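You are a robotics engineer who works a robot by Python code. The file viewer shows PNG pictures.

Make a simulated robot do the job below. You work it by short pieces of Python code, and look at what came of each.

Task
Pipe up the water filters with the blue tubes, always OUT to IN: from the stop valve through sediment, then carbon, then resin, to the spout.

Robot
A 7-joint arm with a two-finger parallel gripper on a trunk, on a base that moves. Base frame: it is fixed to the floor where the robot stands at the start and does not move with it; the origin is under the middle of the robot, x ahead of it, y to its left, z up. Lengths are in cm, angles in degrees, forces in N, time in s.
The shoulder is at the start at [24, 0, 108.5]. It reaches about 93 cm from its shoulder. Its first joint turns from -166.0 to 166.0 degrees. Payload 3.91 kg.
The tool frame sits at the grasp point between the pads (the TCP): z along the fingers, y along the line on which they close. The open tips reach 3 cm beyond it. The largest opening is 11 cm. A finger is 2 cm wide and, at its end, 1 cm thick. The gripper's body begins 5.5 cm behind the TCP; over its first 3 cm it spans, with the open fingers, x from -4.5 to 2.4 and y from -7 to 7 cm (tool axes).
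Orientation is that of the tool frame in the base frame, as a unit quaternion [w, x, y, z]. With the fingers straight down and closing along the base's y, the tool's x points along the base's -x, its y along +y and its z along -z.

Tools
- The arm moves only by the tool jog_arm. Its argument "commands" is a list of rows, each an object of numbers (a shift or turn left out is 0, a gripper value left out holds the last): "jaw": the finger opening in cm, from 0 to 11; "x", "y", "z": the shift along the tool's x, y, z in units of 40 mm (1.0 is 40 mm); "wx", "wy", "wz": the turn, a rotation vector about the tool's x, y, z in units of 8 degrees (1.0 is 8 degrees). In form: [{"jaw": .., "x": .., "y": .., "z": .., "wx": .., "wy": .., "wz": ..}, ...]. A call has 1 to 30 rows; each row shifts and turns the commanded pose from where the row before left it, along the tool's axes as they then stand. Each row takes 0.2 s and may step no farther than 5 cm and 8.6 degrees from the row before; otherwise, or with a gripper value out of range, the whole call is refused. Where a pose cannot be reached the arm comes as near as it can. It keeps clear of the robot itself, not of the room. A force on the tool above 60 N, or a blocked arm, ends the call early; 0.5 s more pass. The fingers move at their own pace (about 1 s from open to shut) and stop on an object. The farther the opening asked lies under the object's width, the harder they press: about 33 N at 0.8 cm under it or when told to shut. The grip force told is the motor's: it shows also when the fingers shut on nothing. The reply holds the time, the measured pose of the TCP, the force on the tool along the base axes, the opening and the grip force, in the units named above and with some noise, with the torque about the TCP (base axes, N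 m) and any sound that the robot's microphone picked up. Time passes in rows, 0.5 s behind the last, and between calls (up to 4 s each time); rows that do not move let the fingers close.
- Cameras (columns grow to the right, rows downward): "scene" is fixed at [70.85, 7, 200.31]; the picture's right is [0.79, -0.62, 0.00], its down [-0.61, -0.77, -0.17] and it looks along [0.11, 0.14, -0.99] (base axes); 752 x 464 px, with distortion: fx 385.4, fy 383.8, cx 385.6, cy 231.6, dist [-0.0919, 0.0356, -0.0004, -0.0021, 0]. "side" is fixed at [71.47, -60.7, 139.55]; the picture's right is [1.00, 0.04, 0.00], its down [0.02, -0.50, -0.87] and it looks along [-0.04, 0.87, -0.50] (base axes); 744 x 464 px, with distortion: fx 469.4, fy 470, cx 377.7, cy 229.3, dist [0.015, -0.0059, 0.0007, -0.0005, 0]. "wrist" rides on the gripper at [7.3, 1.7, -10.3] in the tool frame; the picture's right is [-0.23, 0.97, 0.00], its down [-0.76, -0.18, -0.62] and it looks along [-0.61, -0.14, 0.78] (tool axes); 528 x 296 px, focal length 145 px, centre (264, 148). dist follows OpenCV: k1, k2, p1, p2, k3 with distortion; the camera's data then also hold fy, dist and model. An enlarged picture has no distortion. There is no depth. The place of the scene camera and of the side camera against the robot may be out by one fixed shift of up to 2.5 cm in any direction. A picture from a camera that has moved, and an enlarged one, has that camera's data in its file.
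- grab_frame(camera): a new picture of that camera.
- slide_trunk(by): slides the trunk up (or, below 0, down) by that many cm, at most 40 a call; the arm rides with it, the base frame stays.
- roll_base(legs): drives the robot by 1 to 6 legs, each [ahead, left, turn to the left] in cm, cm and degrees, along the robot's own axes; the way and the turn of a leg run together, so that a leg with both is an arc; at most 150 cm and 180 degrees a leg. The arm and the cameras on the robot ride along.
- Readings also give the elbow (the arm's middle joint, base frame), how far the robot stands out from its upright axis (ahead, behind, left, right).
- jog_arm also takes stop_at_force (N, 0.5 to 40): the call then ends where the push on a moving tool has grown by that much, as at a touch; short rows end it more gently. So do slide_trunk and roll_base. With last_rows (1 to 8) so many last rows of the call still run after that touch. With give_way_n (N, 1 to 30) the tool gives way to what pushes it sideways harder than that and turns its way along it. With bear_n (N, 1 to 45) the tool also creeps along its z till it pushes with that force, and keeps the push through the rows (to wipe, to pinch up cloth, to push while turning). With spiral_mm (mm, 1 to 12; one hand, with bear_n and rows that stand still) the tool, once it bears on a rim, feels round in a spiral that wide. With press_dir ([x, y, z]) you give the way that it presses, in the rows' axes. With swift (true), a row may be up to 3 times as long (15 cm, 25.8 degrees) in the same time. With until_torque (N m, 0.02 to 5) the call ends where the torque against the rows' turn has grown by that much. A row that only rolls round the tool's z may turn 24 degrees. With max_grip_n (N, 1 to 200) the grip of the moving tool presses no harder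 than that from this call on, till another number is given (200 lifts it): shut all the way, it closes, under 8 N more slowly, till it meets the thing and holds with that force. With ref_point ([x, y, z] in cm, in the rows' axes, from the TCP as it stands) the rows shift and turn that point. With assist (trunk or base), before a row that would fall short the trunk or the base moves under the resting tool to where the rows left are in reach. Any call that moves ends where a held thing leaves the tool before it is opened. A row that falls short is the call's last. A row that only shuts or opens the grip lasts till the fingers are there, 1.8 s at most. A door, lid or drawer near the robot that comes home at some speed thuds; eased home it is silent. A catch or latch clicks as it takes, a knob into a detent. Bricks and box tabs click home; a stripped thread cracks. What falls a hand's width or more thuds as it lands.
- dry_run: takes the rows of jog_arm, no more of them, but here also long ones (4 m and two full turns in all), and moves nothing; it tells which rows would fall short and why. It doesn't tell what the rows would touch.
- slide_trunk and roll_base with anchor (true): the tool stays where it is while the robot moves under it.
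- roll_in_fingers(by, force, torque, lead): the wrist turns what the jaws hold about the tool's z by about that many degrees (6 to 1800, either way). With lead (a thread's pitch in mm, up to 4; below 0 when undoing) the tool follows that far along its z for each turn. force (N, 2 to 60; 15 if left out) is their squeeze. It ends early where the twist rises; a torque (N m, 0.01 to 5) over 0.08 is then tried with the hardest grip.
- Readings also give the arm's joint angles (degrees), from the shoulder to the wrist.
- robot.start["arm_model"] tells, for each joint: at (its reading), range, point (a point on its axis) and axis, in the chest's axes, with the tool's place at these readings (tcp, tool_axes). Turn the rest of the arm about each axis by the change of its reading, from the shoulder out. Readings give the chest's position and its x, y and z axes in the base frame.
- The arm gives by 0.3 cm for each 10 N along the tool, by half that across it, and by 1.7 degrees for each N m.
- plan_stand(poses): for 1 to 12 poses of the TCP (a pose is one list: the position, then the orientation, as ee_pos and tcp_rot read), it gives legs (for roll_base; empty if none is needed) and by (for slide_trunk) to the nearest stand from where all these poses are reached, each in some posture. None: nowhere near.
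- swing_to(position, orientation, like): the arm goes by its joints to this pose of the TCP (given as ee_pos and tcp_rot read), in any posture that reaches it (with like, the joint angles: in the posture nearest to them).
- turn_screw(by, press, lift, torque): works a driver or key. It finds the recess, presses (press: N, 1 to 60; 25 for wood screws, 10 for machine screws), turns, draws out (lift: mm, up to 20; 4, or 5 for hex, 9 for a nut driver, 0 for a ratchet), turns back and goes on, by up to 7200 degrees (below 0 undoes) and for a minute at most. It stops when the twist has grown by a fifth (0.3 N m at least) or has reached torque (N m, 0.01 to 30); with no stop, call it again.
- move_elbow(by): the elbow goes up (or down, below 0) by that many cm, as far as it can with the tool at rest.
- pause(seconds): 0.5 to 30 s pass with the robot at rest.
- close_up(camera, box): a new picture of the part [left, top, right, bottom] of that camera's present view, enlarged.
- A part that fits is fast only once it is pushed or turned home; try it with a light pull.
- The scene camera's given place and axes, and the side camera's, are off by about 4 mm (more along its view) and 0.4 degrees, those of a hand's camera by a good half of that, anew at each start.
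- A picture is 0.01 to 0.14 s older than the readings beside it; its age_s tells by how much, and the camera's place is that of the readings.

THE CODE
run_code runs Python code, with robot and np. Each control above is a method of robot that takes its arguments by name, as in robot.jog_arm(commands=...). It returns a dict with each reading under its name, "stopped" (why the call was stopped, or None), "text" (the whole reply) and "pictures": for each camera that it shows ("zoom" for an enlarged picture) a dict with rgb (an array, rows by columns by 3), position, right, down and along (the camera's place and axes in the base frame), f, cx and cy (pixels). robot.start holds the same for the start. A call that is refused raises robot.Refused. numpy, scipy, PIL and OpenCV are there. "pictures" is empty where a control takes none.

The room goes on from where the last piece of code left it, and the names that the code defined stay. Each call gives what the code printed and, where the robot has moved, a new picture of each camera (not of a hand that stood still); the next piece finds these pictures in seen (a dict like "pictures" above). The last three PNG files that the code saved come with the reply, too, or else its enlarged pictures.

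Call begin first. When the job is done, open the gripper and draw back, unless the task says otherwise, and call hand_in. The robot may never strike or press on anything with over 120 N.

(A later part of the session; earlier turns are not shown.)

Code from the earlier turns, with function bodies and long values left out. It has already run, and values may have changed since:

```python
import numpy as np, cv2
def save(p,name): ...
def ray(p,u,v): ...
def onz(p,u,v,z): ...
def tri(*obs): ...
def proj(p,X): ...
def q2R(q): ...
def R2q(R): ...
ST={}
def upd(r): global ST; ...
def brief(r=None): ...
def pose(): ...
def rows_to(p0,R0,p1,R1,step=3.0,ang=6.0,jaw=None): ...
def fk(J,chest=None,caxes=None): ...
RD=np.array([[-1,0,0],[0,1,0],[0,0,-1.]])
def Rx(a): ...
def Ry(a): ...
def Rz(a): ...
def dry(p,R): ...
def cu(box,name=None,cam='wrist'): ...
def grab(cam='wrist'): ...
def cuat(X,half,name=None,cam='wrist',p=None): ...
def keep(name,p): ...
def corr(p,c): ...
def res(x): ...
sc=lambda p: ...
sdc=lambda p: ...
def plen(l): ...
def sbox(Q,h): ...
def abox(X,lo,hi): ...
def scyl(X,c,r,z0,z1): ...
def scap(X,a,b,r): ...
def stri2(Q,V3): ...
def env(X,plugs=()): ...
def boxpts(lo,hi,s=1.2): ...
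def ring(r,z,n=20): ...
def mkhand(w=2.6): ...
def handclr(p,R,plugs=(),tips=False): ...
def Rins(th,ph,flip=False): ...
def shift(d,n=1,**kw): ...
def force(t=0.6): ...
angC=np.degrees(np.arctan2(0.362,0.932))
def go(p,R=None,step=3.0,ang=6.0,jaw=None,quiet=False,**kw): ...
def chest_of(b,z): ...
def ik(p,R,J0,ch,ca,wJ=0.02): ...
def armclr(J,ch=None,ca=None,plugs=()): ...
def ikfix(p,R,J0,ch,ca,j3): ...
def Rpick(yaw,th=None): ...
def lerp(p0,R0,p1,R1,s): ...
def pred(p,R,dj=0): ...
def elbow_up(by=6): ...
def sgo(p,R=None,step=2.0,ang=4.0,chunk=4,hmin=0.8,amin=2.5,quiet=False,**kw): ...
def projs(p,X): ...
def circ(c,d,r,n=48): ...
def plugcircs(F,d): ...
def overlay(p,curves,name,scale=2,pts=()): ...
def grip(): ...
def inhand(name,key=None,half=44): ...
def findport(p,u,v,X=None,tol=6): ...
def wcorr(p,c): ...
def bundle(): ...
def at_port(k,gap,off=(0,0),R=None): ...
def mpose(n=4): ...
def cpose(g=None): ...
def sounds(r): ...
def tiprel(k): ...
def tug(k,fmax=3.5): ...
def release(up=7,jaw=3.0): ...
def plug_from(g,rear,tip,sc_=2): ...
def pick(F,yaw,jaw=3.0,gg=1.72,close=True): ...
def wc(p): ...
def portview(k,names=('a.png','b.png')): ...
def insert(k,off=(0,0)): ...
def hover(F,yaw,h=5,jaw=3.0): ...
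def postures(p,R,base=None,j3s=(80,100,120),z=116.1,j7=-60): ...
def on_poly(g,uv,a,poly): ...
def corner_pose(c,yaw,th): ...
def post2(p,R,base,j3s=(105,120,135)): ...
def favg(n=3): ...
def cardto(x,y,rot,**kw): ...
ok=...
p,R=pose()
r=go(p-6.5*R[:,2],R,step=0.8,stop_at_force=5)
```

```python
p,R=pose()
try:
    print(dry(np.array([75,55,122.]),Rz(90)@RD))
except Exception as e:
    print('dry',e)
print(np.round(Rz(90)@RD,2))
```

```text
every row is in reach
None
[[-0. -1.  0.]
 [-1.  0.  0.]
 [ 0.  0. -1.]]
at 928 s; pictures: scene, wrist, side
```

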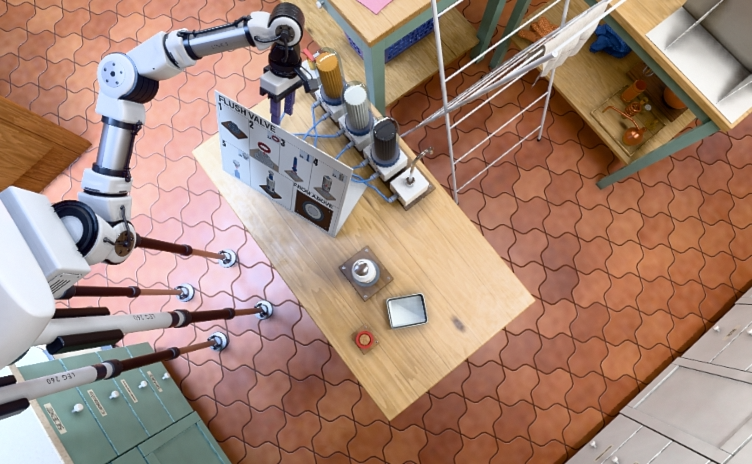

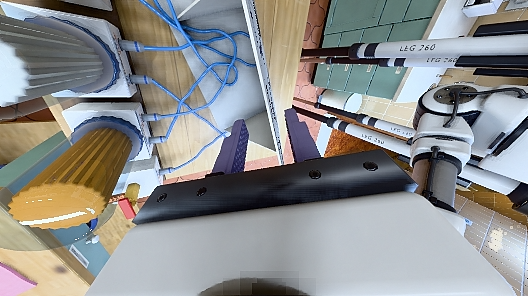

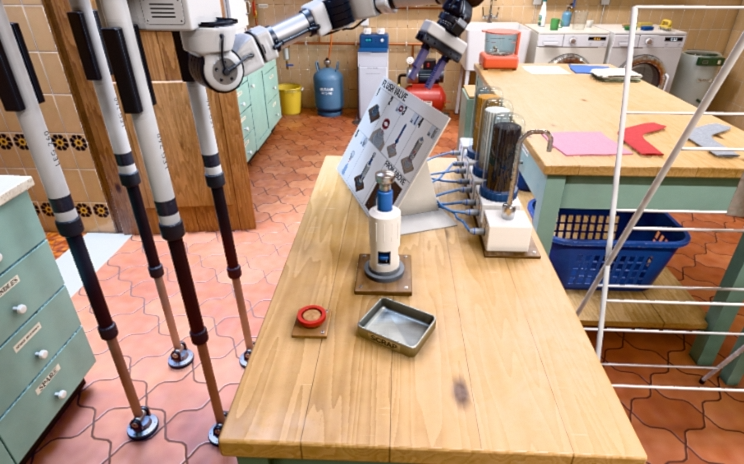

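```python
r=go(np.array([75,55,122.]),Rz(90)@RD,step=1.2,ang=3,stop_at_force=6)
print(r['ok'])
r=robot.jog_arm(commands=[{"jaw":11}])
upd(r) if False else None
print(r['text'])
```

```text
pos [ 74.87  54.93 121.88] q [0.0, 0.707, -0.707, 0.001] F [-0.4, 0.0, -0.7] T [0.05, -0.04, 0.01] w 3.96 gf 0.0 stop None
   J [-48.6, 116.4, 74.6, 91.4, -117.5, -103.0, -140.0] elbow [50.11, 79.29, 132.63] base [2.15, 57.88, -0.0] chest [16.35, 58.1, 115.79] t 931.2
True
clock: 932.8
ee_pos: [74.88, 54.93, 121.87]
tcp_rot: [0.0, 0.707, -0.707, 0.001]
ft_force: [0.4, -0.2, 0.2]
mean force: [-0.24, 0.18, -0.25]
wrist_torque: [-0.01, 0.0, 0.01]
grip_width: 10.98
grip_force: 0.0
joint angles: [-48.6, 116.4, 74.7, 91.3, -117.6, -103.0, -139.9]
elbow: [50.11, 79.29, 132.63]
joints allow a turn about the tool's z of: [310.0, -30.0]
trunk travel left (down, up): [-67.4, 0.8]
robot x, y, heading: [2.15, 57.88, -0.0]
stands out: [79.5, 34.0, 34.0, 34.0]
chest position: [16.35, 58.09, 115.79]
chest axes: [[1.0, -0.0052, 0.0], [0.0052, 1.0, 0.0], [0.0, 0.0, 1.0]]
at 933 s; pictures: scene, wrist, side
```

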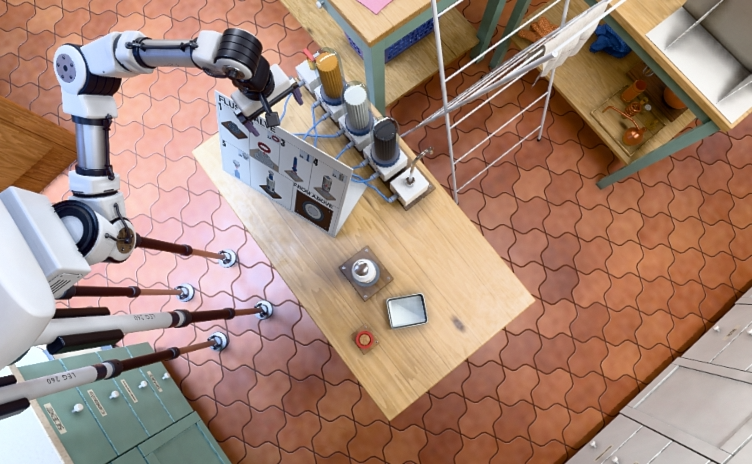

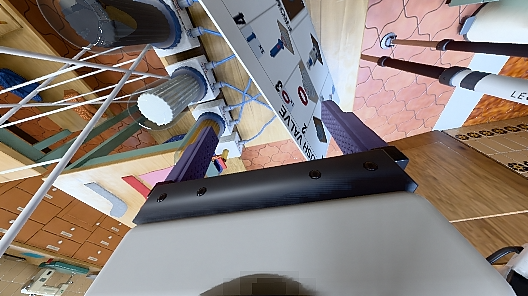

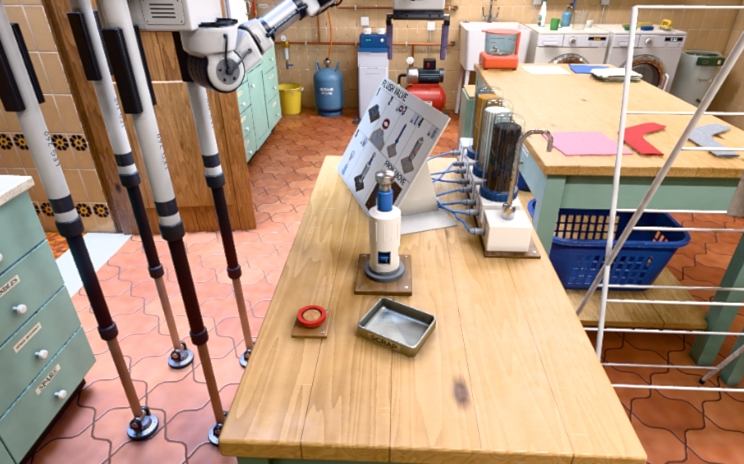

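```python
tgt=np.array([62,30,124.]); Rt=Rz(90)@RD
dry(tgt,Rt)
r=go(tgt,Rt,step=2,ang=3,stop_at_force=8)
print(r['ok'])
r=robot.pause(seconds=8)
print(r['text'][:400])
a=robot.close_up(camera='side',box=[360,130,530,250])
from PIL import Image
Image.fromarray(a['pictures']['zoom']['rgb']).save('fin_side.png')
b=robot.close_up(camera='scene',box=[280,40,450,220])
Image.fromarray(b['pictures']['zoom']['rgb']).save('fin_scene.png')
c=robot.close_up(camera='scene',box=[190,60,430,280])
Image.fromarray(c['pictures']['zoom']['rgb']).save('fin_scene2.png')
```

```text
would fall short: row 7 (row 7: joint 2, 7 at its end (1 is at the shoulder); short by 0.7 cm and 0.0 degrees; another posture of the arm reaches the last pose; with assist the robot looks for a place from which the rows are in reach)
pos [ 62.4   30.04 124.19] q [0.0, -0.705, 0.71, 0.0] F [0.2, 0.4, 0.5] T [0.01, 0.03, 0.02] w 10.98 gf 0.1 stop None
   J [-19.5, 123.5, 74.9, 94.8, -125.2, -99.8, -172.8] elbow [55.54, 64.87, 136.61] base [2.15, 57.88, -0.0] chest [16.35, 58.1, 115.79] t 944.7
True
clock: 952.7
ee_pos: [62.4, 30.04, 124.2]
tcp_rot: [0.0, -0.705, 0.71, 0.0]
ft_force: [0.6, 1.0, 0.9]
mean force: [-0.01, -0.01, -0.01]
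wrist_torque: [0.02, -0.01, 0.02]
grip_width: 10.98
grip_force: 0.0
joint angles: [-19.5, 123.5, 74.9, 94.8, -125.2, -99.8, -172.8]
elbow: [55.54, 64.87, 136.61]
trunk travel left (down, up): [-67.4, 0.8]
robot x, y, heading: [2.15, 57.88, -0.0]
stands out: [67.2,
at 953 s; pictures: scene, wrist, side, fin_side.png, fin_scene.png, fin_scene2.png
```

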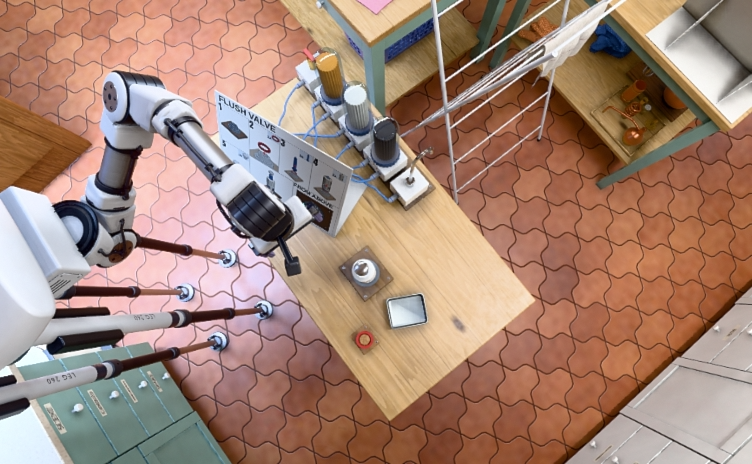

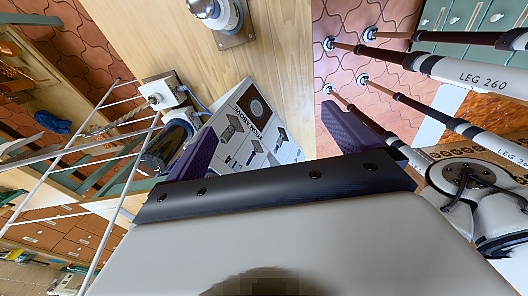

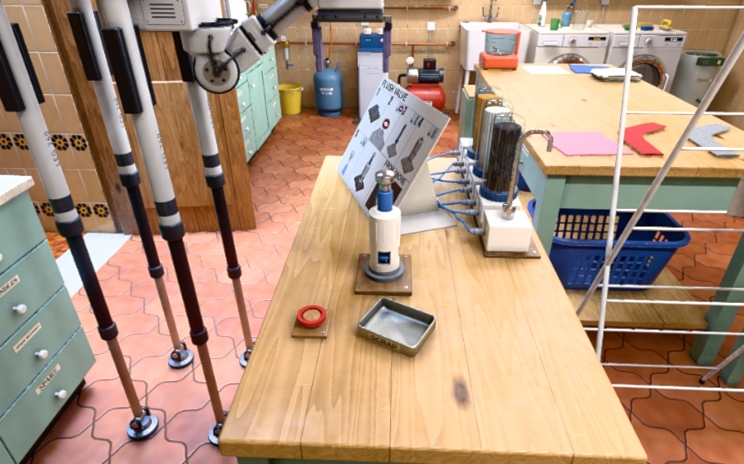

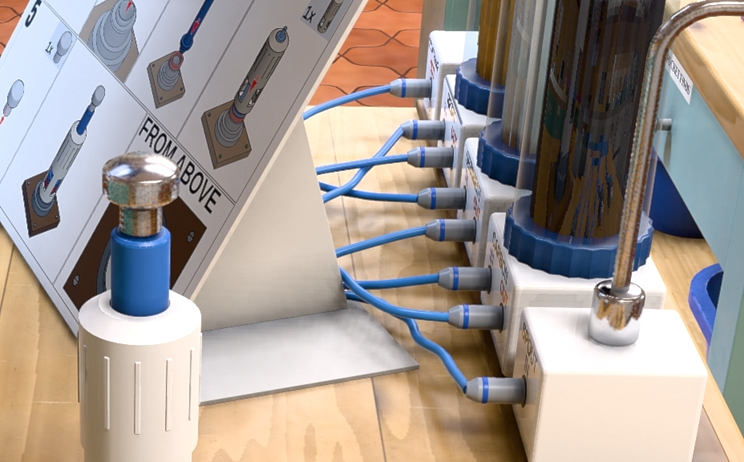

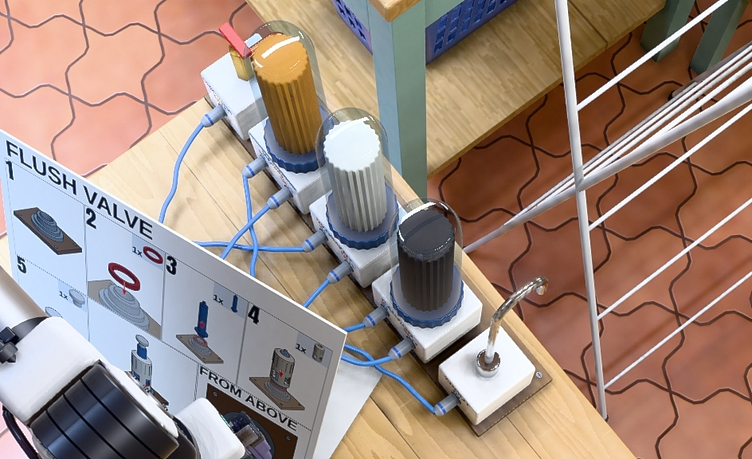

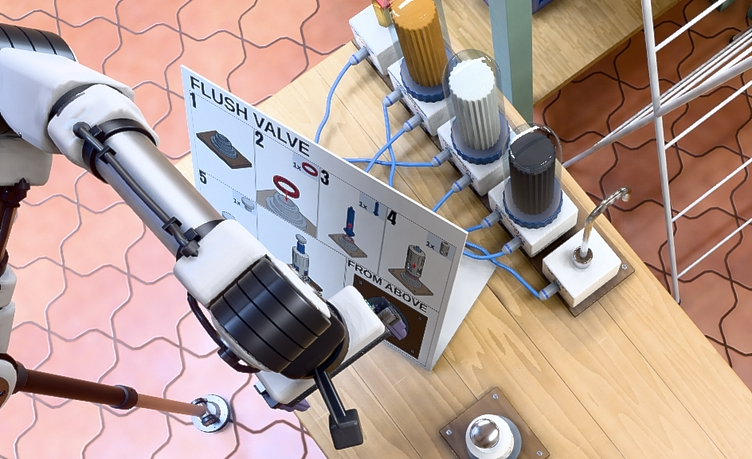

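```python
import cv2
s0=robot.start['pictures']['side']['rgb']; s1=robot.grab_frame(camera='side')['pictures']['side']['rgb']
c0=robot.start['pictures']['scene']['rgb']; c1=robot.grab_frame(camera='scene')['pictures']['scene']['rgb']
def pair(a,b,box,k):
    l,t,r_,bb=box
    A=cv2.resize(np.ascontiguousarray(a[t:bb,l:r_]),None,fx=k,fy=k,interpolation=cv2.INTER_CUBIC)
    B=cv2.resize(np.ascontiguousarray(b[t:bb,l:r_]),None,fx=k,fy=k,interpolation=cv2.INTER_CUBIC)
    return np.hstack([A,B,((A.astype(int)+B)//2).astype(np.uint8)])
Image.fromarray(pair(s0,s1,(280,60,570,370),2)).save('cmp_side.png')
Image.fromarray(pair(c0,c1,(190,30,470,370),2)).save('cmp_scene.png')
```

```text
at 953 s; pictures: cmp_side.png, cmp_scene.png
```

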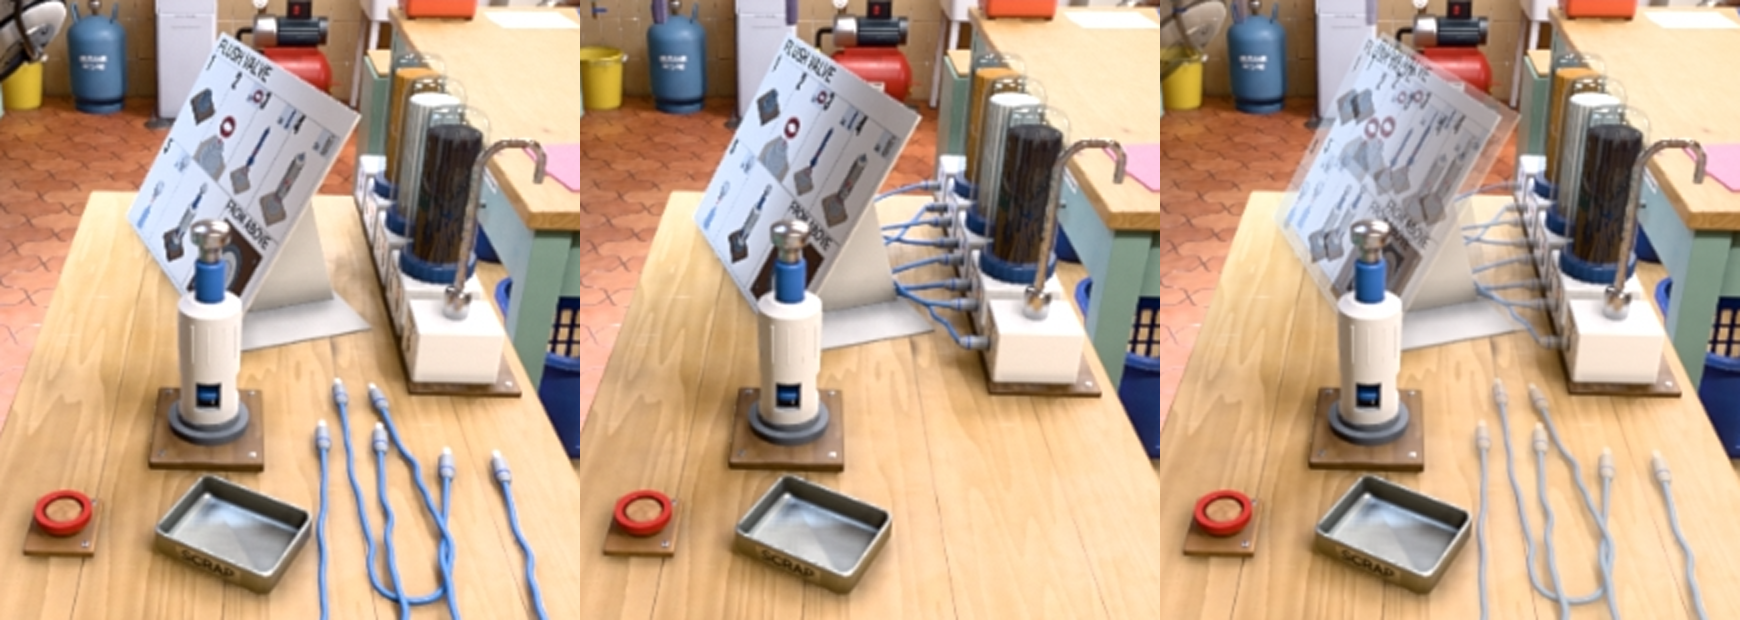

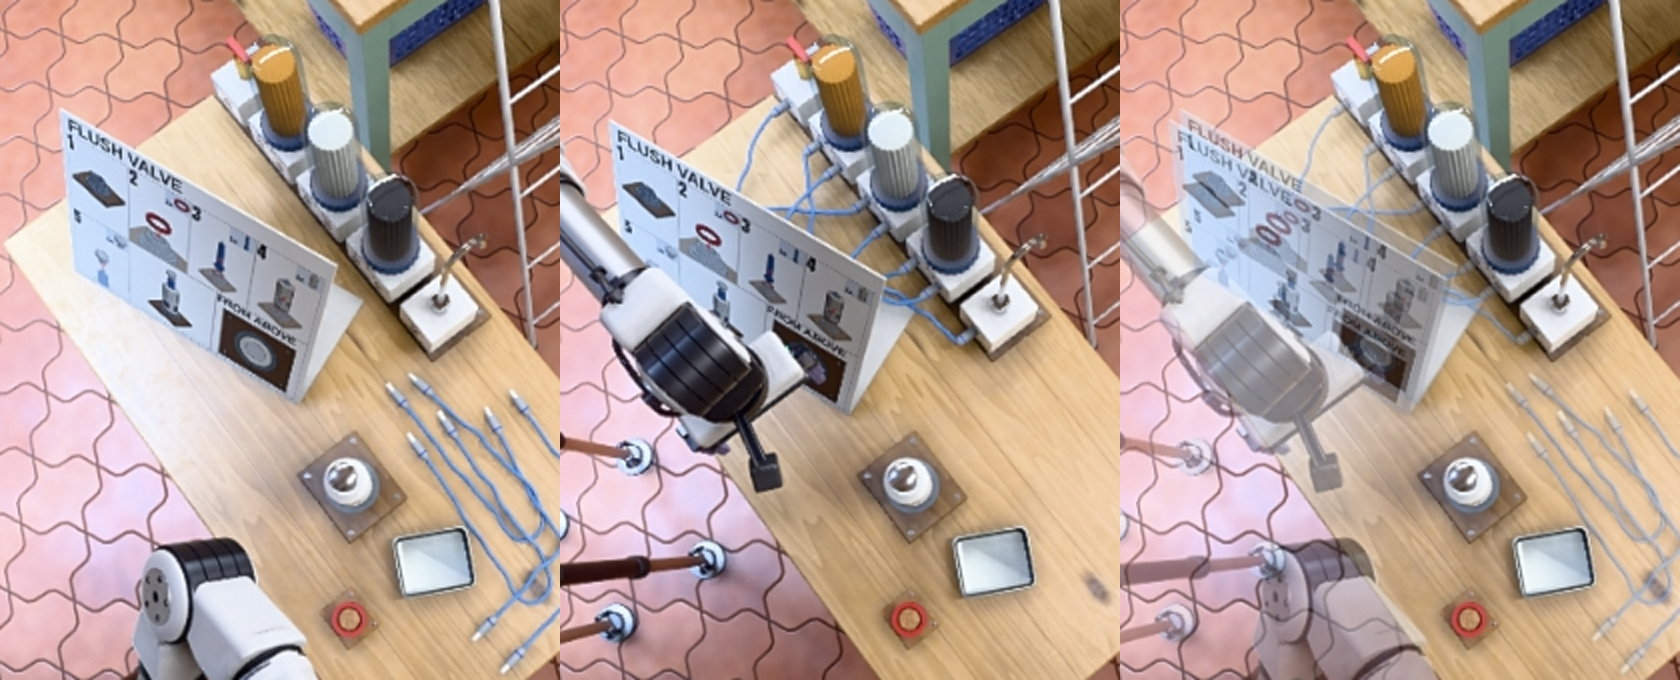

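Request:
hand_in()

```text
Handed in.
```

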